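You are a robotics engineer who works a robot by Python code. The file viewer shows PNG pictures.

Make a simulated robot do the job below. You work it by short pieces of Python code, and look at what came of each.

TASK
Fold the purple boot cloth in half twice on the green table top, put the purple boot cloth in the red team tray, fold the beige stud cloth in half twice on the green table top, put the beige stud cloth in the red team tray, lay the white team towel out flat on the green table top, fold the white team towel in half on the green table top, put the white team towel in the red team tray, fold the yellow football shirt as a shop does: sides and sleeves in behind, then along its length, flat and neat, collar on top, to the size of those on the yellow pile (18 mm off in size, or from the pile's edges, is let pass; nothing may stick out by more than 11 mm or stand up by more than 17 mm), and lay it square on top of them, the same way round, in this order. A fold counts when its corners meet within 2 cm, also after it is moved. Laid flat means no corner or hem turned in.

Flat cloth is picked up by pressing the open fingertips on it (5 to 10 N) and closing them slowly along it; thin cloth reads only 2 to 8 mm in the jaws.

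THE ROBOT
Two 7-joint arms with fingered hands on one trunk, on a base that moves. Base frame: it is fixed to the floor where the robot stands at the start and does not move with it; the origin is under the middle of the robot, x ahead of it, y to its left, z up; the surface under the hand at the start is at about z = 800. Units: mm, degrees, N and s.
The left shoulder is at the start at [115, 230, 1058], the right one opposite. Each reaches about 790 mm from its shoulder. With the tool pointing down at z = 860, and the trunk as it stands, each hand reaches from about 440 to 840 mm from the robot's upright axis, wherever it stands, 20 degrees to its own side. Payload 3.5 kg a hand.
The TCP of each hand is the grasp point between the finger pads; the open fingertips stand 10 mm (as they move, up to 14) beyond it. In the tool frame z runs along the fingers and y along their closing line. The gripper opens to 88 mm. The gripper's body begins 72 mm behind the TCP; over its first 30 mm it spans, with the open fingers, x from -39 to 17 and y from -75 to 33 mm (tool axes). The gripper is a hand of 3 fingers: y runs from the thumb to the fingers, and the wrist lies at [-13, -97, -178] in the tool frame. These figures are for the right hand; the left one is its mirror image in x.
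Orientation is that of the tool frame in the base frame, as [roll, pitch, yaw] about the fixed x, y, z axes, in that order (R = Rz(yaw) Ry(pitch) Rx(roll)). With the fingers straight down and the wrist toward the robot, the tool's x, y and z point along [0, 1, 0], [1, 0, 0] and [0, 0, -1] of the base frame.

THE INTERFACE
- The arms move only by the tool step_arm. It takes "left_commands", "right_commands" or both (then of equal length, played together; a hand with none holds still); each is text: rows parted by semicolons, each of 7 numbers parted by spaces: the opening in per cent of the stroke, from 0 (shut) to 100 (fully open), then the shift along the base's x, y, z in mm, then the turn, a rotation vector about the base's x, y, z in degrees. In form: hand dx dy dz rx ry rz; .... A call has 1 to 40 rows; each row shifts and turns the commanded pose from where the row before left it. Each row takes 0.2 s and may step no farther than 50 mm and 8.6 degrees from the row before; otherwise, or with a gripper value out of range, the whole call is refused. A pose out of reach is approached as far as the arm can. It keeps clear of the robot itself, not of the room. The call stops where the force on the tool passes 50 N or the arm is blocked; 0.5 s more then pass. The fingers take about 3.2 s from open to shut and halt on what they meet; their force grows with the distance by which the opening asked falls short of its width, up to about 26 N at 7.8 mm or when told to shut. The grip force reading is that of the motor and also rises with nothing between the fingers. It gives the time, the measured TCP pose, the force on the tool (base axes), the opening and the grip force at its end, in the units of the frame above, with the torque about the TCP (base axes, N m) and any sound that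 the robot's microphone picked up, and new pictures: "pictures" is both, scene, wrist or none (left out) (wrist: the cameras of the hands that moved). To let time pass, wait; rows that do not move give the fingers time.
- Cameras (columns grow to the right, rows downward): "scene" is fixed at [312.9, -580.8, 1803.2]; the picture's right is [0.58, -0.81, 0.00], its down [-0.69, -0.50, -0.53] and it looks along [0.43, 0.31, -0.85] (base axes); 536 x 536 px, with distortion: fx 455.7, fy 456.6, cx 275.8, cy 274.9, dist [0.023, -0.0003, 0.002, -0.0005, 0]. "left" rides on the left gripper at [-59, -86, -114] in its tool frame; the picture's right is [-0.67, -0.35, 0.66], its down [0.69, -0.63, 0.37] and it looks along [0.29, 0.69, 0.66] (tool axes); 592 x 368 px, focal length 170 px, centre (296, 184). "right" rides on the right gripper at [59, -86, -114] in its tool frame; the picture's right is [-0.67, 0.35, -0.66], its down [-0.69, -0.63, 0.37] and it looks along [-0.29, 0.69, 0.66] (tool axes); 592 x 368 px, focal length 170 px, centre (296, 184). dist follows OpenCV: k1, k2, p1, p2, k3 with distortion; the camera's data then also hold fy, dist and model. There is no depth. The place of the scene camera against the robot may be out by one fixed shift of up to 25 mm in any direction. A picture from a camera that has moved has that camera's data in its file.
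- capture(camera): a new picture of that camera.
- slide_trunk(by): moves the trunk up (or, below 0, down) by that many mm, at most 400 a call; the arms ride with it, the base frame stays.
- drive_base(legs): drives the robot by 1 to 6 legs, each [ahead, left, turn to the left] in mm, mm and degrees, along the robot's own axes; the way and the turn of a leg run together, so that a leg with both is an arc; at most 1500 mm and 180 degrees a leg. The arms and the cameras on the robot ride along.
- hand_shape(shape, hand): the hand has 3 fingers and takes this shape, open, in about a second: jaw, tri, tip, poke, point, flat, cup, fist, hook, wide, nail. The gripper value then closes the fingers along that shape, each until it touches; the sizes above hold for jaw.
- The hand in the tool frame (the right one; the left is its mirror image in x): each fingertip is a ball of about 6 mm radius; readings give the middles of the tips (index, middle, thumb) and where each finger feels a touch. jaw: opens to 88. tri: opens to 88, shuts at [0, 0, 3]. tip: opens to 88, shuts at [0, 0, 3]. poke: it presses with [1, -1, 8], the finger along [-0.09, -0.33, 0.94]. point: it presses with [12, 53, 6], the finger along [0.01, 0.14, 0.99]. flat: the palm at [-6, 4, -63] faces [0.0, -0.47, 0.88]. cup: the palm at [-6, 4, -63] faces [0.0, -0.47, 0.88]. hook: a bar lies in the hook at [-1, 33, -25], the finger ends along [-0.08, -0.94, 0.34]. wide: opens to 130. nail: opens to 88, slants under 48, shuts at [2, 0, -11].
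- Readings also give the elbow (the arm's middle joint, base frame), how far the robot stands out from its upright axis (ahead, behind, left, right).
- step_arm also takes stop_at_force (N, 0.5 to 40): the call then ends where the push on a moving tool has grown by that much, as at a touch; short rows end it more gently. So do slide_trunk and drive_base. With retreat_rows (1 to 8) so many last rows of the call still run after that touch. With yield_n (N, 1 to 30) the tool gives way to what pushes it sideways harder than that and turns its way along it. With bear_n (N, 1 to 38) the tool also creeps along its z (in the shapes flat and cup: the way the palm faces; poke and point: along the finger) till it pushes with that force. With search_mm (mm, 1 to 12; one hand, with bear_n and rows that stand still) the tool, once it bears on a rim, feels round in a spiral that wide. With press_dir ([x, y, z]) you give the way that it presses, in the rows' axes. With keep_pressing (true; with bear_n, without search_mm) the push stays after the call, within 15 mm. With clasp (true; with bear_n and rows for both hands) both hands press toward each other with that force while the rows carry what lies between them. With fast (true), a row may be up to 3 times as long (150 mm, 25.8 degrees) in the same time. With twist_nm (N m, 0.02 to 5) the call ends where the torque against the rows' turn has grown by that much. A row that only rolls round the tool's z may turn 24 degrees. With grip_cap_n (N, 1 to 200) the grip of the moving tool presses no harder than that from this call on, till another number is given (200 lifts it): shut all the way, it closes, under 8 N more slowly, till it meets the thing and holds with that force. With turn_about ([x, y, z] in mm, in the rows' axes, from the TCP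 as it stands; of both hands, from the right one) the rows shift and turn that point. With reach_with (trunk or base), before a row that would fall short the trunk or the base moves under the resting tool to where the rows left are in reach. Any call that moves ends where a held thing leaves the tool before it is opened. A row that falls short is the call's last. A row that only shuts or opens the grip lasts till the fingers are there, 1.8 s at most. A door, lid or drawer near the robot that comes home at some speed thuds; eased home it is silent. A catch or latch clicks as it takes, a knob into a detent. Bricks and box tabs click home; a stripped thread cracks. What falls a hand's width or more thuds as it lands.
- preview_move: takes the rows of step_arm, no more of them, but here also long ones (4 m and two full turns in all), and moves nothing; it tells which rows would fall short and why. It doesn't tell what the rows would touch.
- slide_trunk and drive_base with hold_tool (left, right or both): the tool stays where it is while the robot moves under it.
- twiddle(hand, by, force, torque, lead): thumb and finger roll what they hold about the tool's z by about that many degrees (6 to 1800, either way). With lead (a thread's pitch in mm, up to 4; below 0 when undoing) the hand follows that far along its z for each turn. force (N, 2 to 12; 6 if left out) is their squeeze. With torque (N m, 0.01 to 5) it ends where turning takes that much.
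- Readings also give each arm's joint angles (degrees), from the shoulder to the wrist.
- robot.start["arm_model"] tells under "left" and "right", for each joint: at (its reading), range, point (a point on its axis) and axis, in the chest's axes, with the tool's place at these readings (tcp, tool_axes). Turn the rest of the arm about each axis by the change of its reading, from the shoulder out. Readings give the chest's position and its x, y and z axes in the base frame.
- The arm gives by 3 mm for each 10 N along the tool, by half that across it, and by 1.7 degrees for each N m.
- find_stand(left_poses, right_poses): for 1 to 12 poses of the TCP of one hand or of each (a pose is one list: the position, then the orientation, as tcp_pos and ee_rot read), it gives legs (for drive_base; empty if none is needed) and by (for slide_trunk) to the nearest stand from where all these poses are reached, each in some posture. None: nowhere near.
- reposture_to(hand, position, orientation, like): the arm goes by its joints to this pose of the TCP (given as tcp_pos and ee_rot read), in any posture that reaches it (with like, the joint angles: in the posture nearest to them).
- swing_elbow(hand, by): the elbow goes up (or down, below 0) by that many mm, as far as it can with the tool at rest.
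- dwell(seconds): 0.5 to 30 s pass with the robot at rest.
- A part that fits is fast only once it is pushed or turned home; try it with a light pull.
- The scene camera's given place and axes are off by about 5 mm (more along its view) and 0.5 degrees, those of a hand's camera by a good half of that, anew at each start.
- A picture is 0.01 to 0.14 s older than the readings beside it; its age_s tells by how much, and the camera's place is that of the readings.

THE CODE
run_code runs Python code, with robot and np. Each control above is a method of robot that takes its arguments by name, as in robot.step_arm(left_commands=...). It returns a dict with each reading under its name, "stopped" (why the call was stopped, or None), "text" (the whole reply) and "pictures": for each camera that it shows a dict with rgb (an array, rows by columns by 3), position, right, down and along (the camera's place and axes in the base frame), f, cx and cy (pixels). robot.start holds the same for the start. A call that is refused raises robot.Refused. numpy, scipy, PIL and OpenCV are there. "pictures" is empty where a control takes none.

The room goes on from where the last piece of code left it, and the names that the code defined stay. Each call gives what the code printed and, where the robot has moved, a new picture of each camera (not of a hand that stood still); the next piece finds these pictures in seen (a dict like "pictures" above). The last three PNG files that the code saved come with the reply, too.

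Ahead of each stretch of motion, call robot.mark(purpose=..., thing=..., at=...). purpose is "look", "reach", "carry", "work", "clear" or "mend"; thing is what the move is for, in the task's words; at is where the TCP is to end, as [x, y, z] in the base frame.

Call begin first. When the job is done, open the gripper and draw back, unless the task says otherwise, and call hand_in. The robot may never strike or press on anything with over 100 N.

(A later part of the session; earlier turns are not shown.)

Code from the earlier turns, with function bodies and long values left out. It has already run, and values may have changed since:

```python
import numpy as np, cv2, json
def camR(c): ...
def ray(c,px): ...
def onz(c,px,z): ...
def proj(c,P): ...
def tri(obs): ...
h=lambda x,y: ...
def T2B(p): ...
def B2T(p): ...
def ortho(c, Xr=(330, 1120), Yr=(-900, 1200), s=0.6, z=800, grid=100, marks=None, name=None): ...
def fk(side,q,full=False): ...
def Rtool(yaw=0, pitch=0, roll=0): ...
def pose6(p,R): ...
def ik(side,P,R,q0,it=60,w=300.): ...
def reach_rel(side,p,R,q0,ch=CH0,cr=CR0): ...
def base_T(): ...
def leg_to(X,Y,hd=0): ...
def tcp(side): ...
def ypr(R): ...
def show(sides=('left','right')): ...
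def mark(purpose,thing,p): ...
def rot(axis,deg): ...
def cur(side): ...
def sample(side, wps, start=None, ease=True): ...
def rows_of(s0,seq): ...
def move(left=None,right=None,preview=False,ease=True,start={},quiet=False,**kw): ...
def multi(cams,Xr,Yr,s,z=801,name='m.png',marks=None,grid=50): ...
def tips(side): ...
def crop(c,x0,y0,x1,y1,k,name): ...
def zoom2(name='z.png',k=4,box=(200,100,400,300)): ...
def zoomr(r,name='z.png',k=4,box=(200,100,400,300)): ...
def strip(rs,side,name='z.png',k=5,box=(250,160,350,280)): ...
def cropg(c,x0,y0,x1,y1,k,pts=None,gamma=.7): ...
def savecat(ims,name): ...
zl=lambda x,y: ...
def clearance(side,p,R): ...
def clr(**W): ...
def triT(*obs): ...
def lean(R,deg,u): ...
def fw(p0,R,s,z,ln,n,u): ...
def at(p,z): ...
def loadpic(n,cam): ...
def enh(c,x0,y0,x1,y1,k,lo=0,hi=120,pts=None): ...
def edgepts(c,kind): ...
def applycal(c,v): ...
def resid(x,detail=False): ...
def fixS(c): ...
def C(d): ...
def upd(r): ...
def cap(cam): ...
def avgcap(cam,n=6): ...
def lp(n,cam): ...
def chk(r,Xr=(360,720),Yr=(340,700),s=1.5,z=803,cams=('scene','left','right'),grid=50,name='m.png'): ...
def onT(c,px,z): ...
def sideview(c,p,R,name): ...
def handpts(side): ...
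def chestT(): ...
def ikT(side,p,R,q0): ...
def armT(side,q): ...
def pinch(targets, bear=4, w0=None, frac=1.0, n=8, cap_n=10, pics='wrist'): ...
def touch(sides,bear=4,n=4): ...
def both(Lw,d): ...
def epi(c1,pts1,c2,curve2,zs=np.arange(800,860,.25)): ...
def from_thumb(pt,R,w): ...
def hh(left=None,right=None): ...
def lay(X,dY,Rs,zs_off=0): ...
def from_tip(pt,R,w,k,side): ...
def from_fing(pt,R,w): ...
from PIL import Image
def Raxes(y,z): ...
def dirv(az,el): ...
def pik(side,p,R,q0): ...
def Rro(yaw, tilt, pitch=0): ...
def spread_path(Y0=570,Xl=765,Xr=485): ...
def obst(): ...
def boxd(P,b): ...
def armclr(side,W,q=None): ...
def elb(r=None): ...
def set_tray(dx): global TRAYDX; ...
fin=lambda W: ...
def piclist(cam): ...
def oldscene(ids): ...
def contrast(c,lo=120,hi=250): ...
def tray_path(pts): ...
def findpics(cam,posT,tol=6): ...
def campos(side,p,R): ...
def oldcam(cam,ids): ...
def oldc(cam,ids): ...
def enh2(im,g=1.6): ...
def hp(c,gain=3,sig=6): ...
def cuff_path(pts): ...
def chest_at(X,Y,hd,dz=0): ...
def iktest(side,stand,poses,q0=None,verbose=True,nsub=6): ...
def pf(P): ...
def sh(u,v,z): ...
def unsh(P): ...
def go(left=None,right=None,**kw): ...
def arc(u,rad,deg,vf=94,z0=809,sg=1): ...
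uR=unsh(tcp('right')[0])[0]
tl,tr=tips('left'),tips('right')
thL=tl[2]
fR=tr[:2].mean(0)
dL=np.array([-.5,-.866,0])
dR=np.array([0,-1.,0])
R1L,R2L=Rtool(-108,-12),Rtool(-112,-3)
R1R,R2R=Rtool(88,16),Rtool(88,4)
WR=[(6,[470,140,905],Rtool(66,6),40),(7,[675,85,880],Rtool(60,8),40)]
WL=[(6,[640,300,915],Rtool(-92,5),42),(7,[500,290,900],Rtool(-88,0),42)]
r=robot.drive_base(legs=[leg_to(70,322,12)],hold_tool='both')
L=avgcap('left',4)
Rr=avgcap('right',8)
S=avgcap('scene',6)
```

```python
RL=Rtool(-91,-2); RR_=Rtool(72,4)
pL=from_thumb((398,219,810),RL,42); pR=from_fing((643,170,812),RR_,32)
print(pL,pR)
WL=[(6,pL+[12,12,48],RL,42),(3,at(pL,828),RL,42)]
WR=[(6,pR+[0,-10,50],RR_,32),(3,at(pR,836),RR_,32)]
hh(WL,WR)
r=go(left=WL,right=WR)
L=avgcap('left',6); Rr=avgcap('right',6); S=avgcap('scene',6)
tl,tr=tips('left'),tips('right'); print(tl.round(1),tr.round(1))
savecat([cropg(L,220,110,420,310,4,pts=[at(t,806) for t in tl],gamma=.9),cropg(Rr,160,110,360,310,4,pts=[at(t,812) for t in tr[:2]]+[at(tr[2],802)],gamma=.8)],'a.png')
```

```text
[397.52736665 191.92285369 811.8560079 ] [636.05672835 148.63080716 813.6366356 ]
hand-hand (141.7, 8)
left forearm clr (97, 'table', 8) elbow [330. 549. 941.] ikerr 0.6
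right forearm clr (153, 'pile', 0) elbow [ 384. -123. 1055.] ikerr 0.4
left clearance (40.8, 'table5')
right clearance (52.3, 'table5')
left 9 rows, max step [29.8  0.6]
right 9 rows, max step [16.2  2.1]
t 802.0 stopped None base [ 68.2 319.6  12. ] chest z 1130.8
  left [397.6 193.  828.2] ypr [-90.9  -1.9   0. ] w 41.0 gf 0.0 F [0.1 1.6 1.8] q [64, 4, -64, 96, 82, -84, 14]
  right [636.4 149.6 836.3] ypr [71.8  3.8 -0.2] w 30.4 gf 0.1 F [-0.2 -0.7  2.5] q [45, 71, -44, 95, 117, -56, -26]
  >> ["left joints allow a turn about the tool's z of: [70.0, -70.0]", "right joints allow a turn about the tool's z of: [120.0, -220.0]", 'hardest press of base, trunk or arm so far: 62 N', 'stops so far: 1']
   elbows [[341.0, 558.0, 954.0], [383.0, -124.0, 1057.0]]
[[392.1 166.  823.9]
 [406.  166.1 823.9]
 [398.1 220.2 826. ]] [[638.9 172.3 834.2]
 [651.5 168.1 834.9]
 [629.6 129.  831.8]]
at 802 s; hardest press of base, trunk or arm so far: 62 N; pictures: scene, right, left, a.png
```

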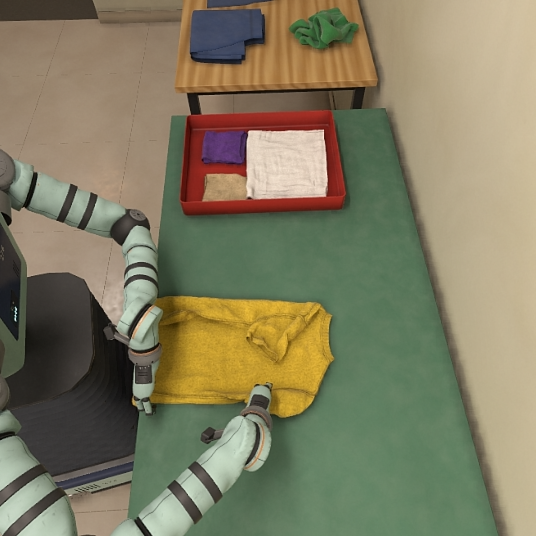

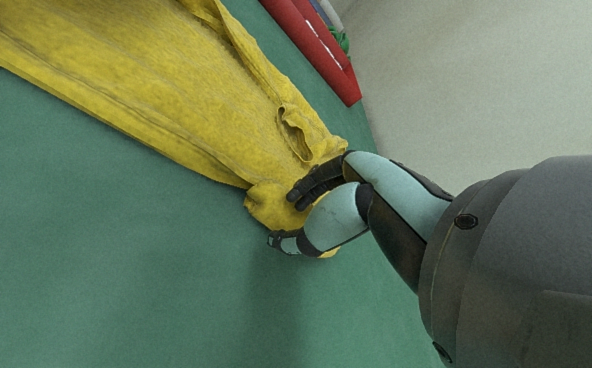

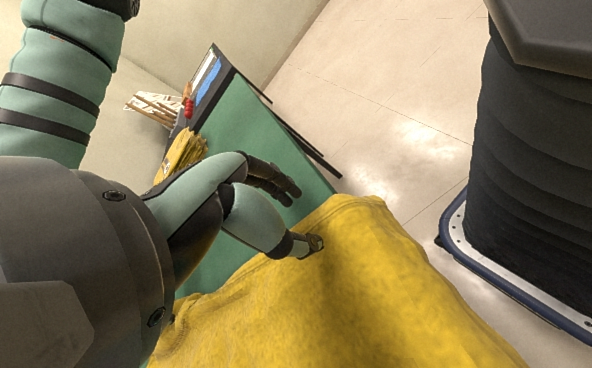

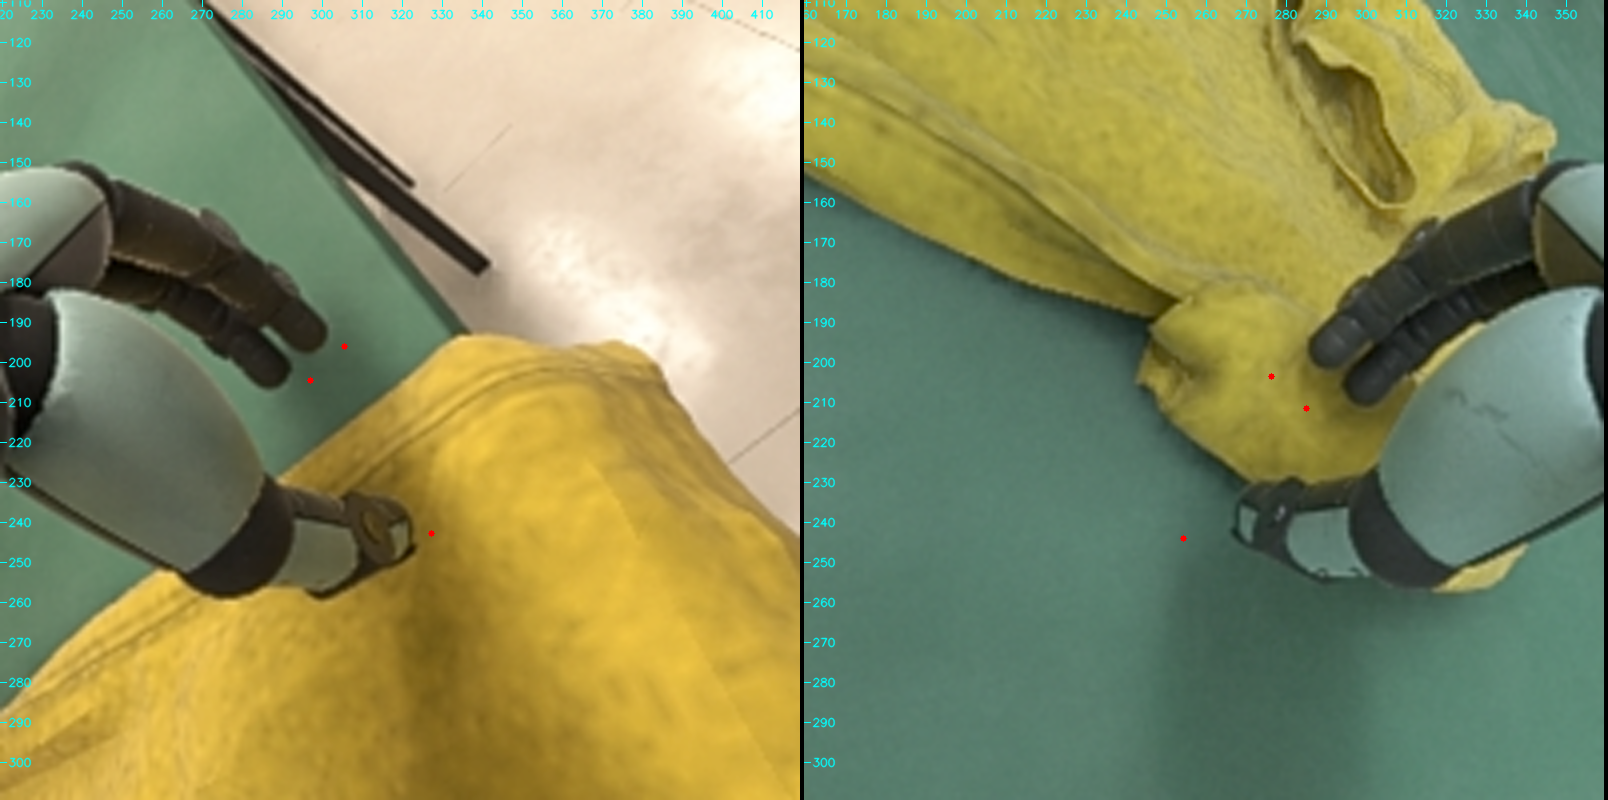

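```python
r=move(left=[(4,at(pL,813),RL,42)],right=[(4,at(pR,814),RR_,32)],quiet=True)
r=touch(['left','right'],bear=4.5,n=5)
print(tips('left').round(1),tips('right').round(1))
r=pinch({'left':-1,'right':+1},bear=4.5,cap_n=12)
L=avgcap('left',3); Rr=avgcap('right',3)
savecat([cropg(L,220,110,420,310,4,gamma=.9),cropg(Rr,160,110,360,310,4,gamma=.8)],'a.png')
```

```text
>> ["left joints allow a turn about the tool's z of: [70.0, -70.0]", "right joints allow a turn about the tool's z of: [130.0, -220.0]", 'hardest press of base, trunk or arm so far: 62 N', 'stops so far: 1']
left 5 rows, max step [0. 0.]
right 5 rows, max step [0. 0.]
t 804.8 stopped None base [ 68.2 319.6  12. ] chest z 1130.8
  left [397.5 192.5 811.2] ypr [-90.9  -1.7   0. ] w 41.7 gf 0.0 F [ 0.5 -0.2  5.9] q [62, 3, -65, 94, 80, -81, 11]
  right [636.  149.3 812.5] ypr [72.3  4.   0. ] w 31.6 gf 0.0 F [-0.4 -0.   2.7] q [43, 69, -44, 92, 116, -55, -30]
  >> ["left joints allow a turn about the tool's z of: [70.0, -70.0]", "right joints allow a turn about the tool's z of: [130.0, -220.0]", 'hardest press of base, trunk or arm so far: 62 N', 'stops so far: 1']
[[392.4 167.7 806.8]
 [406.  165.5 807. ]
 [398.  220.4 810.6]] [[638.4 172.1 810.5]
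 [652.6 167.5 811.9]
 [628.8 127.4 808. ]]
left 11 rows, max step [2.4 0. ]
right 11 rows, max step [1.8 0. ]
t 807.9 stopped None base [ 68.3 319.7  12. ] chest z 1130.9
  left [397.7 211.  809.7] ypr [-90.9  -1.8   0.1] w 10.5 gf 11.8 F [-0.  -1.8  3.6] q [61, 6, -65, 97, 81, -82, 11]
  right [639.5 162.7 813.4] ypr [72.3  4.1 -0.1] w 0.0 gf 12.2 F [-0.2  0.2  5.8] q [45, 67, -45, 92, 114, -55, -28]
  >> ["left joints allow a turn about the tool's z of: [80.0, -80.0]", "right joints allow a turn about the tool's z of: [130.0, -220.0]", 'hardest press of base, trunk or arm so far: 62 N', 'stops so far: 1']
left [[-3.7, 8.8, 1.7], [9.4, 9.6, 2.6], [-1.5, -3.5, 0.2]]
right [[3.8, 4.3, 4.5], [-10.4, 3.5, 4.1], [-0.4, -7.8, 4.0]]
at 808 s; hardest press of base, trunk or arm so far: 62 N; pictures: scene, right, left, a.png
```

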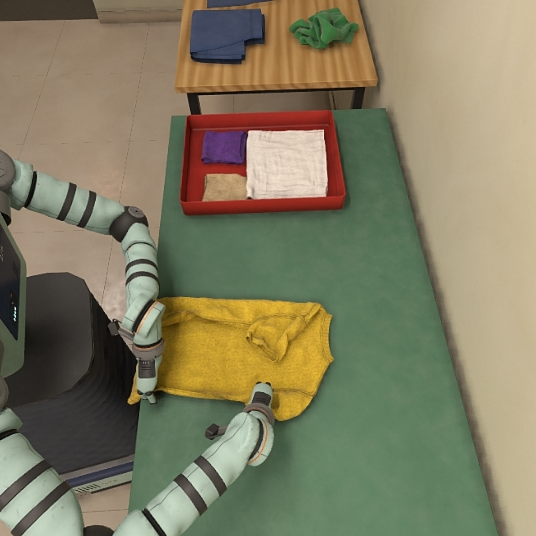

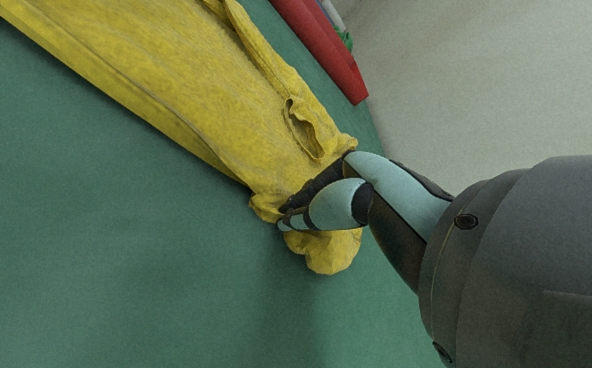

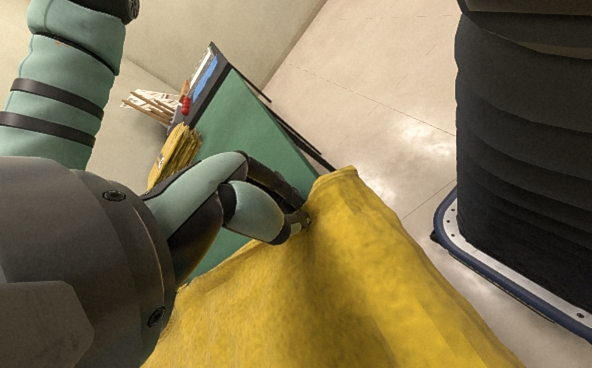

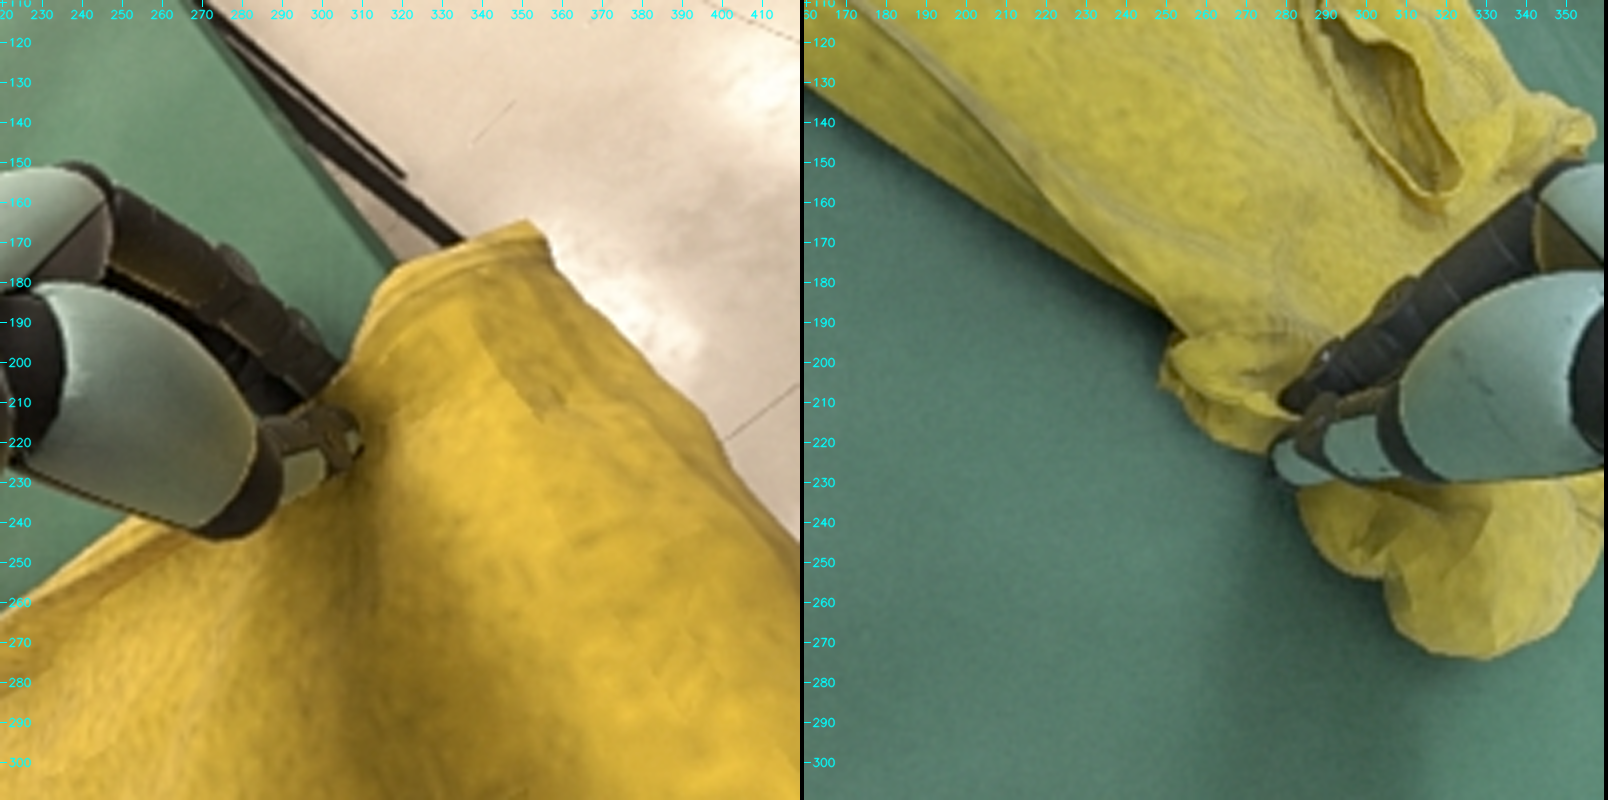

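```python
eu=np.array([np.cos(np.radians(-5)),np.sin(np.radians(-5))]); ev=np.array([-eu[1],eu[0]]); SO=np.array([815,310.])
print(unsh(tcp('left')[0]),unsh(tcp('right')[0]))
uL=unsh(tcp('left')[0])[0]; uR=-166
mark('work','yellow football shirt',arc(uR,95,180,z0=828,sg=-1))
WL=[(4,arc(uL,42,25,z0=811,sg=-1),Rtool(-92,0),0),(3,arc(uL,43,50,z0=811,sg=-1),Rtool(-93,3),0)]
WR=[(4,arc(uR,88,24,sg=-1),Rtool(70,3),0),(3,arc(uR,95,50,sg=-1),Rtool(70,0),0)]
r=go(left=WL,right=WR)
L=avgcap('left',3); Rr=avgcap('right',4); S=avgcap('scene',6)
multi([S],(300,860),(40,620),1.7,z=812,name='a.png',marks=[sh(u,v,806) for u in range(-460,1,40) for v in (94,-94)])
savecat([cropg(Rr,180,120,420,360,4,gamma=.8),cropg(L,160,110,400,350,4,gamma=.9)],'b2.png')
```

```text
(-407.1, -135.0) (-162.0, -162.1)
left forearm clr (99, 'table', 0) elbow [334. 596. 949.] ikerr 0.2
right forearm clr (138, 'table', 0) elbow [ 399. -115. 1082.] ikerr 0.8
left clearance (24.9, 'table5')
right clearance (32.7, 'table5')
left 7 rows, max step [7.8 1.1]
right 7 rows, max step [18.2  1. ]
t 810.2 stopped None base [ 68.2 319.6  12. ] chest z 1130.8
  left [399.9 224.8 842.1] ypr [-93.2   2.8  -0.3] w 10.5 gf 12.0 F [-0.  -0.2 -0.2] q [61, 11, -61, 102, 87, -81, 8]
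  right [636.8 169.6 880.2] ypr [69.9 -0.   0.3] w 0.0 gf 12.1 F [ 0.5 -0.5  1.1] q [53, 73, -47, 99, 114, -62, -12]
  >> ["left joints allow a turn about the tool's z of: [100.0, -90.0]", "right joints allow a turn about the tool's z of: [120.0, -90.0]", 'hardest press of base, trunk or arm so far: 62 N', 'stops so far: 1']
   elbows [[335.0, 598.0, 950.0], [399.0, -117.0, 1082.0]]
at 810 s; hardest press of base, trunk or arm so far: 62 N; pictures: scene, right, left, a.png, b2.png
```

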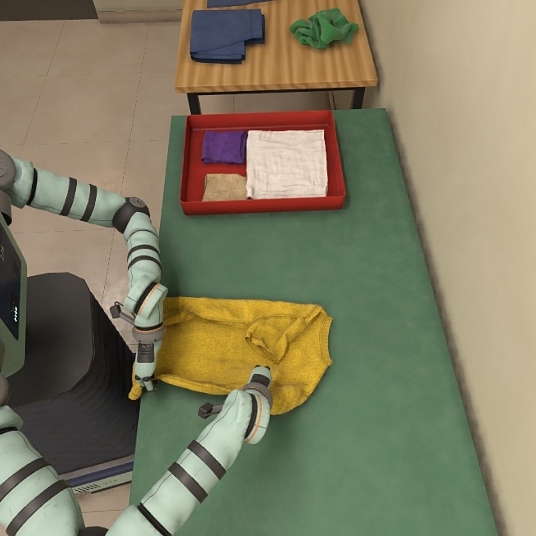

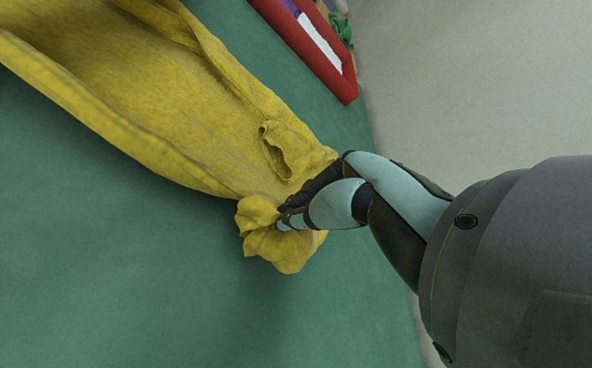

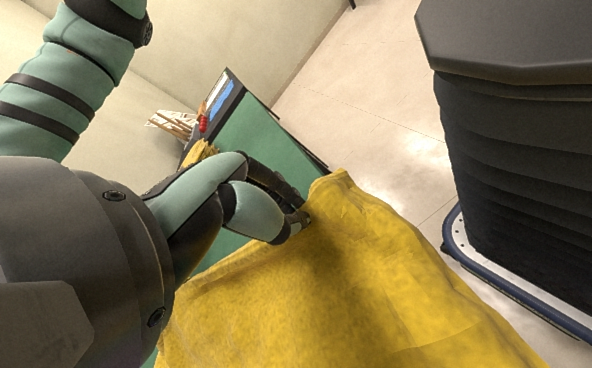

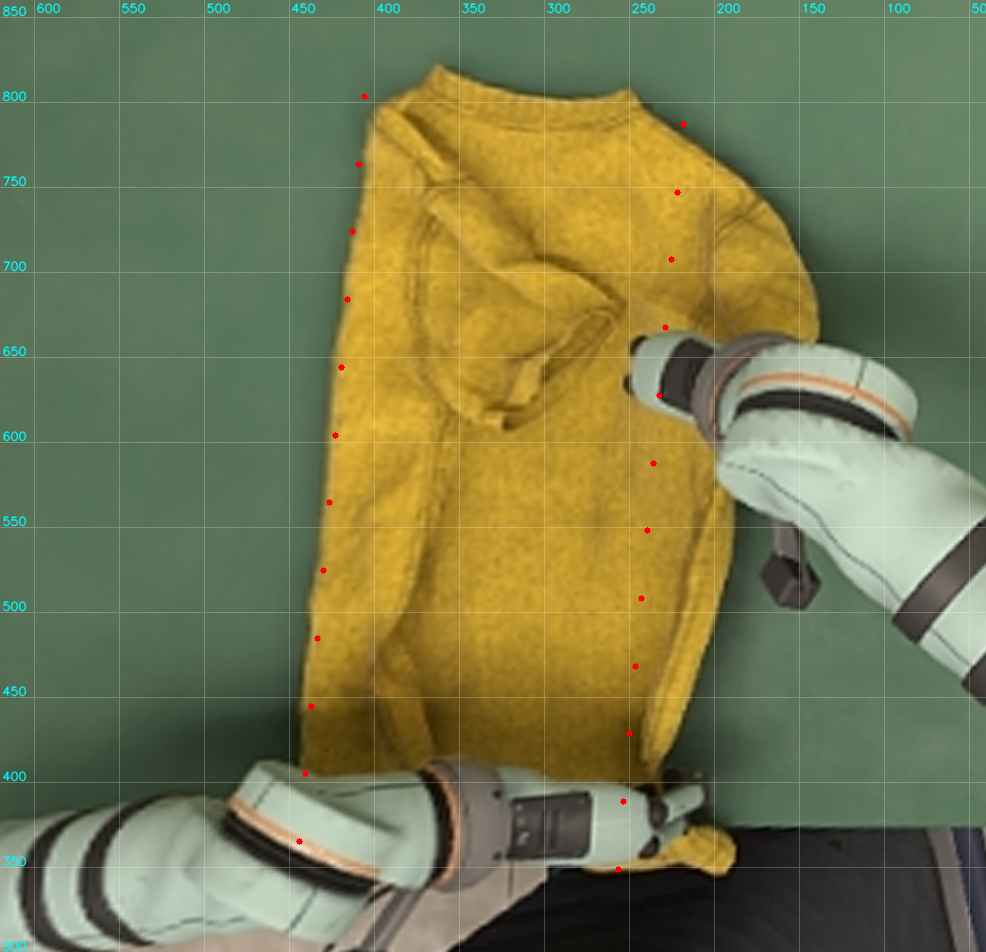

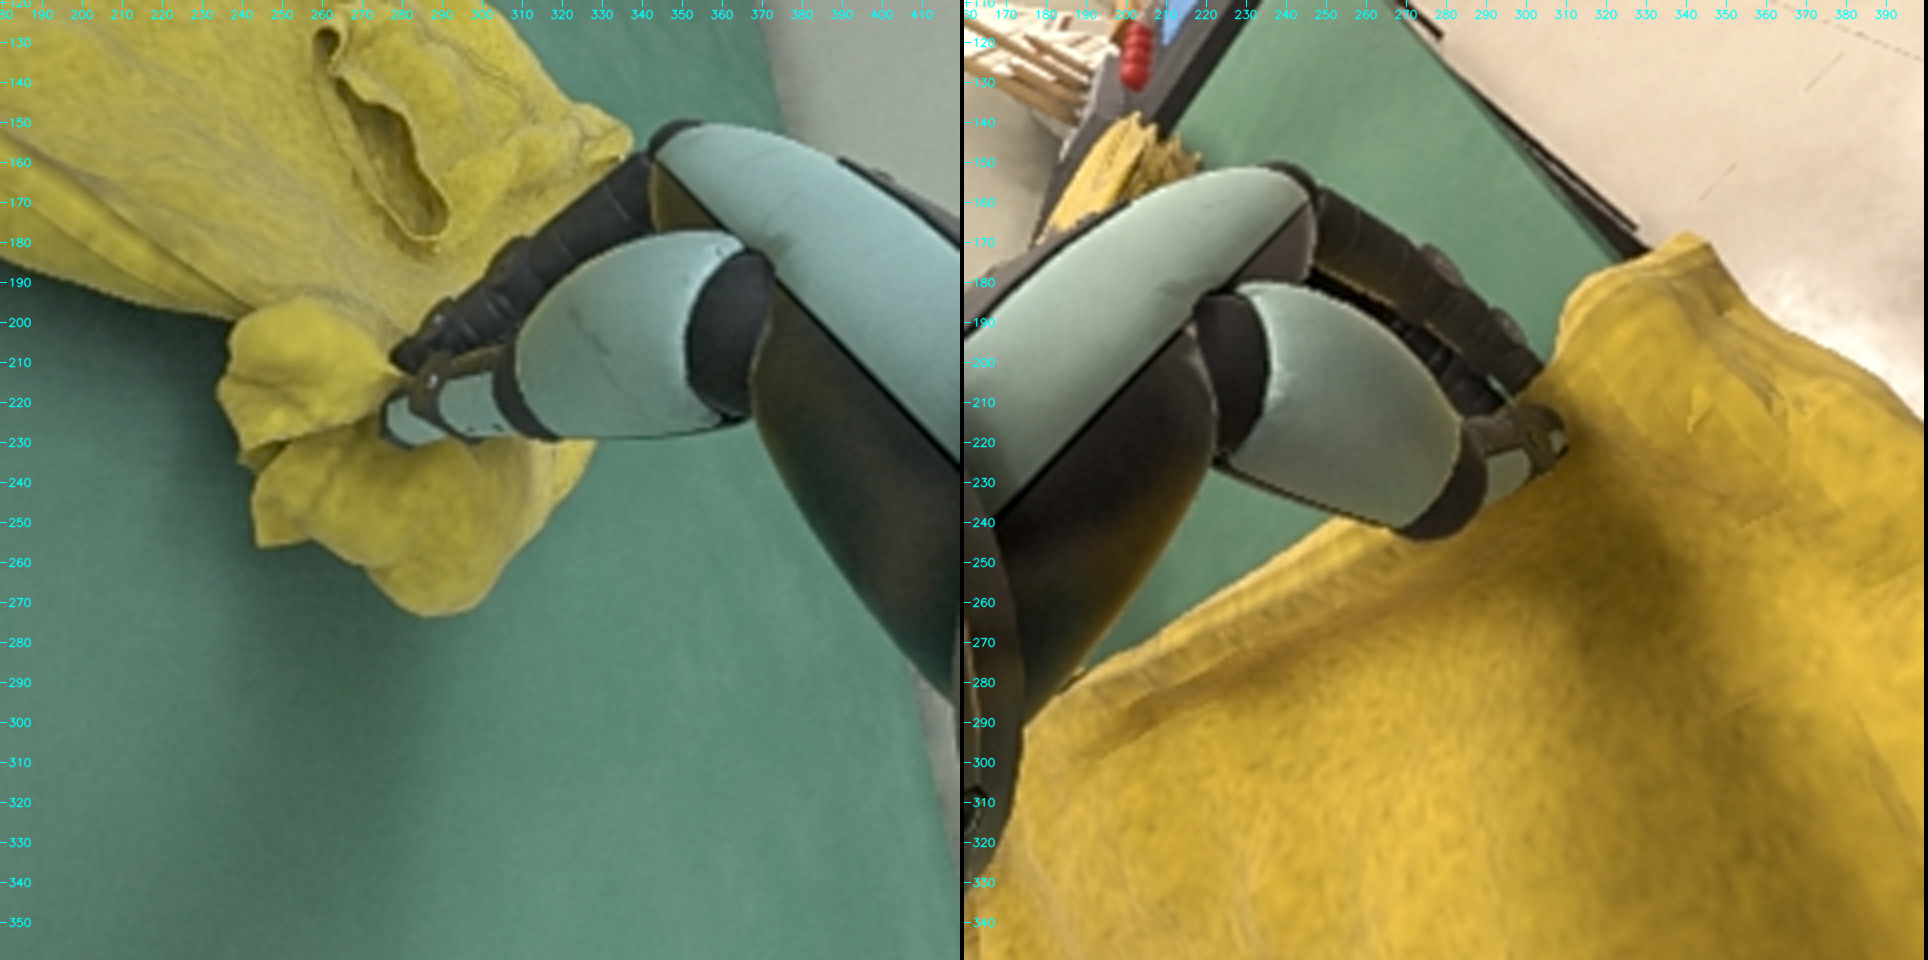

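```python
mark('mend','yellow football shirt',(660,120,865))
WR=[(5,[643,178,838],Rtool(70,4),0),(4,[644,176,836],None,(0,28)),(3,[648,165,868],Rtool(66,4),36),(4,[655,105,872],Rtool(58,5),38)]
r=go(right=WR)
Rr=avgcap('right',8); S=avgcap('scene',6)
multi([S,Rr],(540,830),(40,330),3,z=812,name='a.png',marks=[sh(u,v,806) for u in range(-460,1,40) for v in (94,-94)])
savecat([cropg(Rr,140,100,360,300,5,gamma=.8)],'b2.png')
```

```text
right forearm clr (157, 'table', 8) elbow [ 365. -145. 1085.] ikerr 0.9
right clearance (52.3, 'table5')
right 16 rows, max step [20.4  2. ]
t 815.3 stopped None base [ 68.3 319.7  12. ] chest z 1130.8
  right [655.3 105.1 871.9] ypr [58.1  5.4 -0.1] w 35.9 gf 0.1 F [-0.2  1.4  1.7] q [42, 79, -40, 97, 114, -50, -17]
  >> ["right joints allow a turn about the tool's z of: [120.0, -230.0]", 'hardest press of base, trunk or arm so far: 62 N', 'stops so far: 1']
   elbows [[335.0, 598.0, 950.0], [362.0, -147.0, 1086.0]]
at 815 s; hardest press of base, trunk or arm so far: 62 N; pictures: scene, right, a.png, b2.png
```

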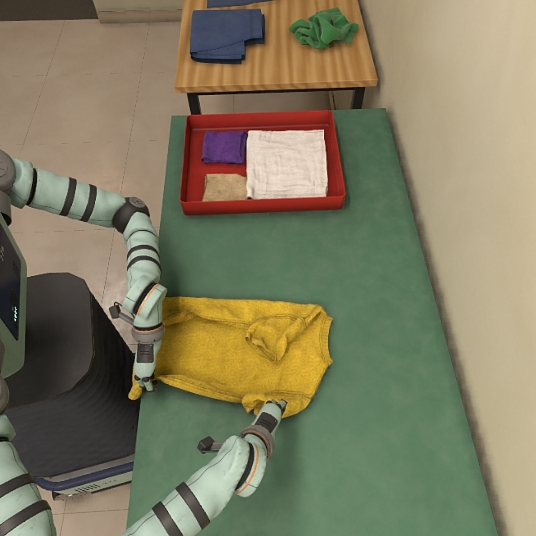

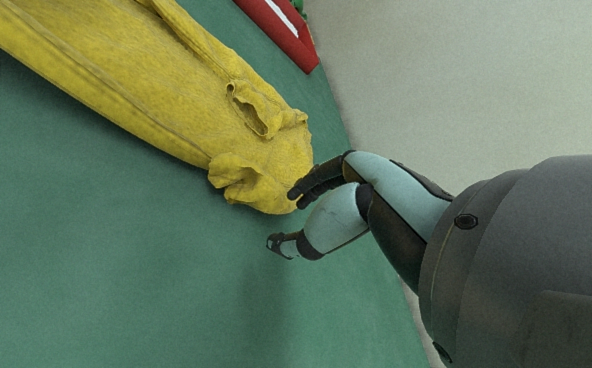

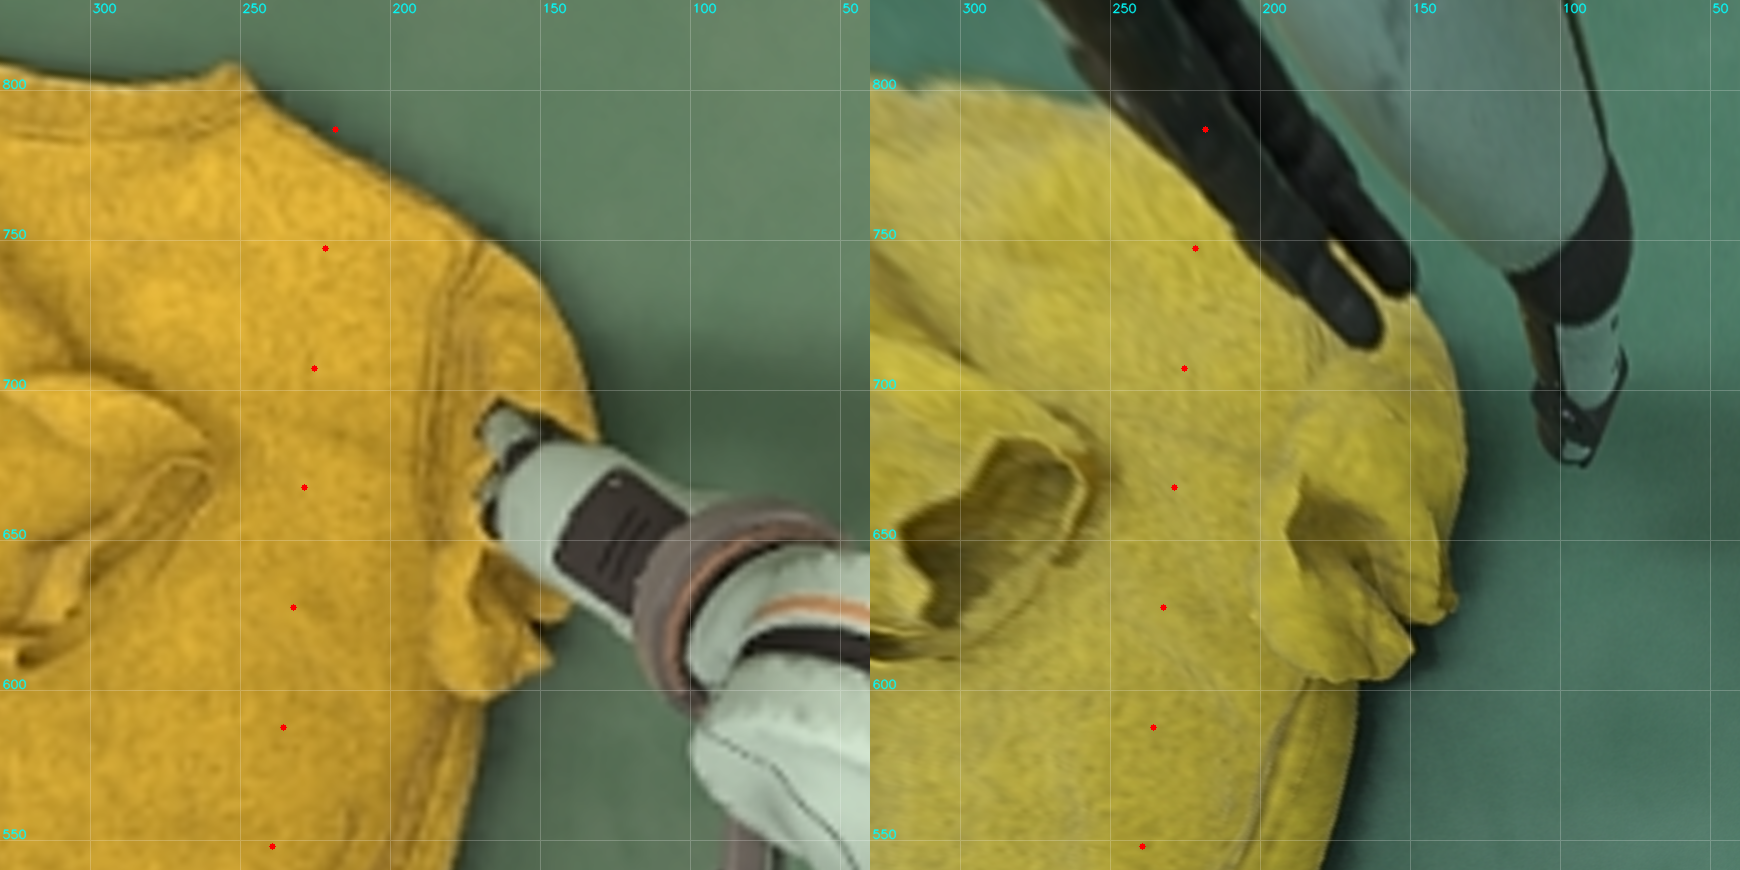

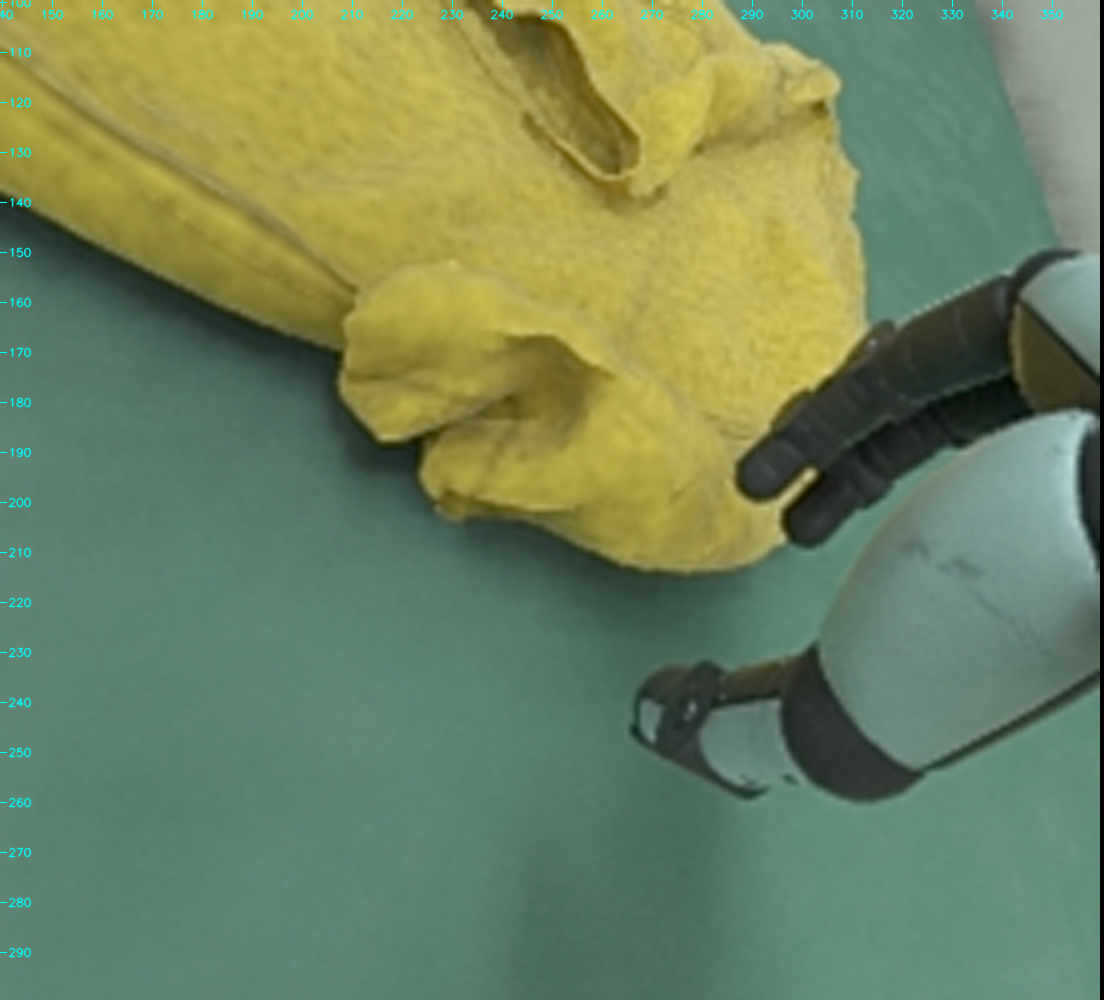

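```python
RR_=Rtool(16,4); pR=from_fing((660,149,811),RR_,36); print(pR)
mark('reach','yellow football shirt',pR)
r=go(right=[(6,at(pR,846),RR_,36),(4,at(pR,814),RR_,36)])
r=touch(['right'],bear=4.5,n=4); print(tips('right').round(1))
Ra=avgcap('right',3)
r=pinch({'right':+1},bear=4.5,cap_n=12)
Rr=avgcap('right',3)
savecat([cropg(Ra,180,130,380,310,4,gamma=.8),cropg(Rr,180,130,380,310,4,gamma=.8)],'a.png')
```

```text
[636.48366778 142.25680025 812.49712265]
right forearm clr (135, 'table', 9) elbow [ 371. -129. 1043.] ikerr 0.3
right clearance (30.3, 'table5')
right 10 rows, max step [11.4  7. ]
t 817.8 stopped None base [ 68.2 319.6  12. ] chest z 1130.4
  right [636.  142.3 814. ] ypr [15.8  3.6  0.2] w 35.5 gf 0.0 F [ 0.7 -0.1  1.7] q [40, 71, -47, 114, 53, -64, 76]
  >> ["right joints allow a turn about the tool's z of: [70.0, -30.0]", 'hardest press of base, trunk or arm so far: 62 N', 'stops so far: 1']
   elbows [[335.0, 598.0, 950.0], [371.0, -130.0, 1044.0]]
right 4 rows, max step [0. 0.]
t 819.2 stopped None base [ 68.2 319.6  12. ] chest z 1130.4
  right [636.1 142.9 812.2] ypr [15.8  3.7  0.2] w 35.5 gf 0.1 F [ 1.1 -0.2  3.6] q [40, 71, -47, 113, 52, -64, 76]
  >> ["right joints allow a turn about the tool's z of: [70.0, -30.0]", 'hardest press of base, trunk or arm so far: 62 N', 'stops so far: 1']
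[[657.4 154.6 809.8]
 [662.2 141.3 810.6]
 [612.7 135.6 808.5]]
right 11 rows, max step [2. 0.]
t 822.2 stopped None base [ 68.2 319.6  12. ] chest z 1130.5
  right [651.4 146.2 811.8] ypr [15.9  3.7  0.2] w 6.6 gf 12.0 F [-0.2 -1.2  5.8] q [42, 69, -48, 110, 54, -63, 73]
  >> ["right joints allow a turn about the tool's z of: [80.0, -30.0]", 'hardest press of base, trunk or arm so far: 62 N', 'stops so far: 1']
right [[5.4, 7.3, 3.7], [-9.0, 6.8, 1.8], [1.4, -6.1, 0.5]]
at 822 s; hardest press of base, trunk or arm so far: 62 N; pictures: scene, right, a.png
```

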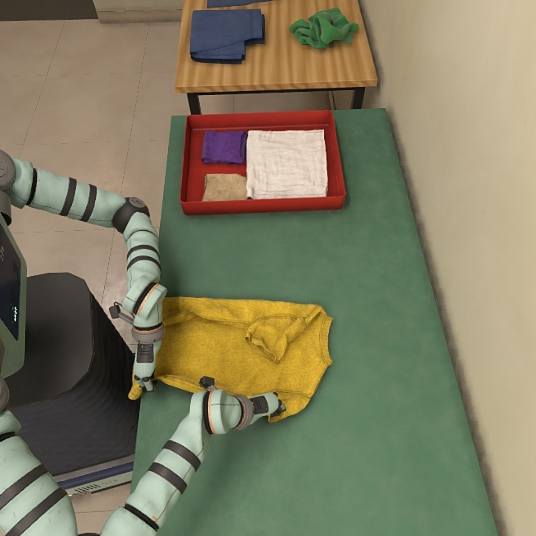

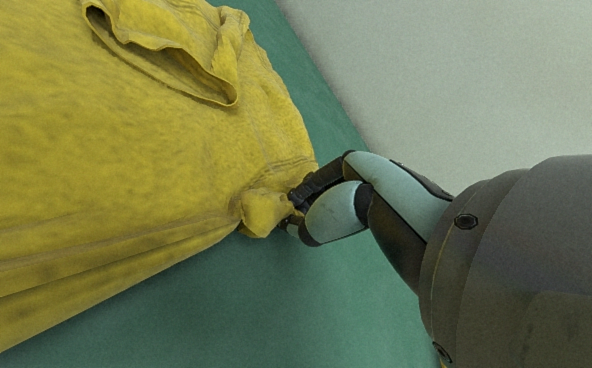

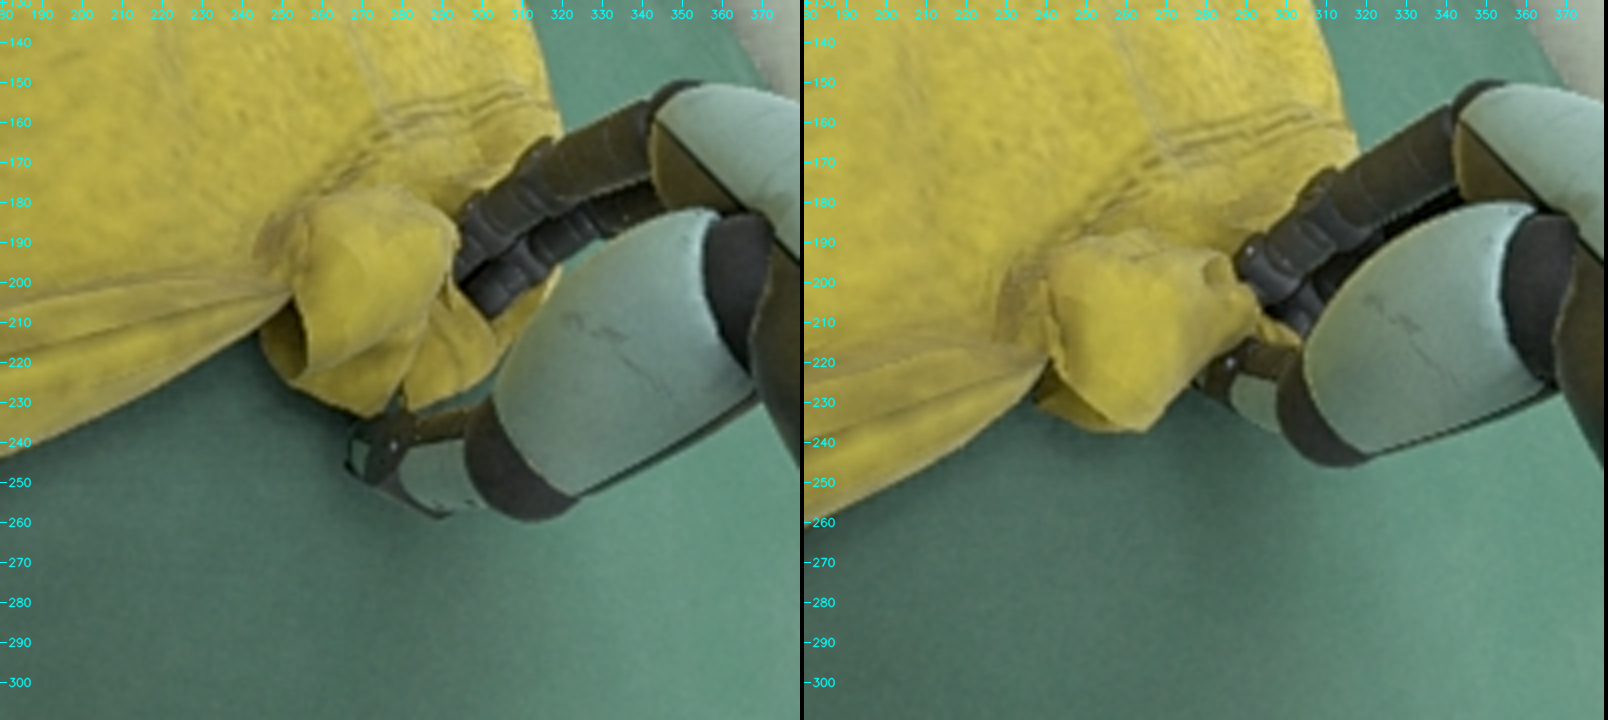

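```python
uR=-118
mark('work','yellow football shirt',arc(uR,122,180,z0=830,sg=-1))
WR=[(5,arc(-124,108,24,vf=96,sg=-1),Rtool(45,3),0),(3,arc(uR,120,52,vf=96,sg=-1),Rtool(60,0),0),(4,arc(uR,124,86,vf=96,sg=-1),Rtool(74,-4),0)]
WL=[(5,None,None,0),(3,arc(uL,44,60,z0=811,sg=-1),Rtool(-93,5),0),(4,arc(uL,47,88,z0=811,sg=-1),Rtool(-94,8),0)]
hh(WL,WR)
r=go(left=WL,right=WR)
L=avgcap('left',3); Rr=avgcap('right',4); S=avgcap('scene',6)
multi([S],(300,860),(40,620),1.7,z=812,name='a.png',marks=[sh(u,v,806) for u in range(-460,1,40) for v in (94,-94)])
Image.fromarray(np.concatenate([cv2.resize(L['rgb'],None,fx=1.8,fy=1.8),cv2.resize(Rr['rgb'],None,fx=1.8,fy=1.8)],0)).save('b2.png')
```

```text
hand-hand (104.0, 0)
left forearm clr (101, 'table', 11) elbow [324. 628. 943.] ikerr 0.2
right forearm clr (136, 'table', 0) elbow [ 455.  -51. 1107.] ikerr 1.0
left clearance (57.5, 'table5')
right clearance (30.3, 'table5')
left 12 rows, max step [7.4 0.8]
right 12 rows, max step [23.7  5.8]
t 825.3 stopped None base [ 68.2 319.6  12. ] chest z 1130.4
  left [402.1 250.7 857.9] ypr [-93.9   8.   -0.3] w 9.8 gf 12.3 F [ 2.1 -0.7  2.1] q [58, 16, -58, 108, 91, -79, 2]
  right [688.1 216.6 931.7] ypr [73.9 -4.  -0.2] w 6.2 gf 12.1 F [ 0.3 -1.   1.3] q [71, 62, -53, 83, 120, -76, -10]
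  >> ["left joints allow a turn about the tool's z of: [240.0, -90.0]", "right joints allow a turn about the tool's z of: [170.0, -70.0]", 'hardest press of base, trunk or arm so far: 62 N', 'stops so far: 1']
   elbows [[325.0, 631.0, 945.0], [454.0, -53.0, 1104.0]]
at 826 s; hardest press of base, trunk or arm so far: 62 N; pictures: scene, right, left, a.png, b2.png
```

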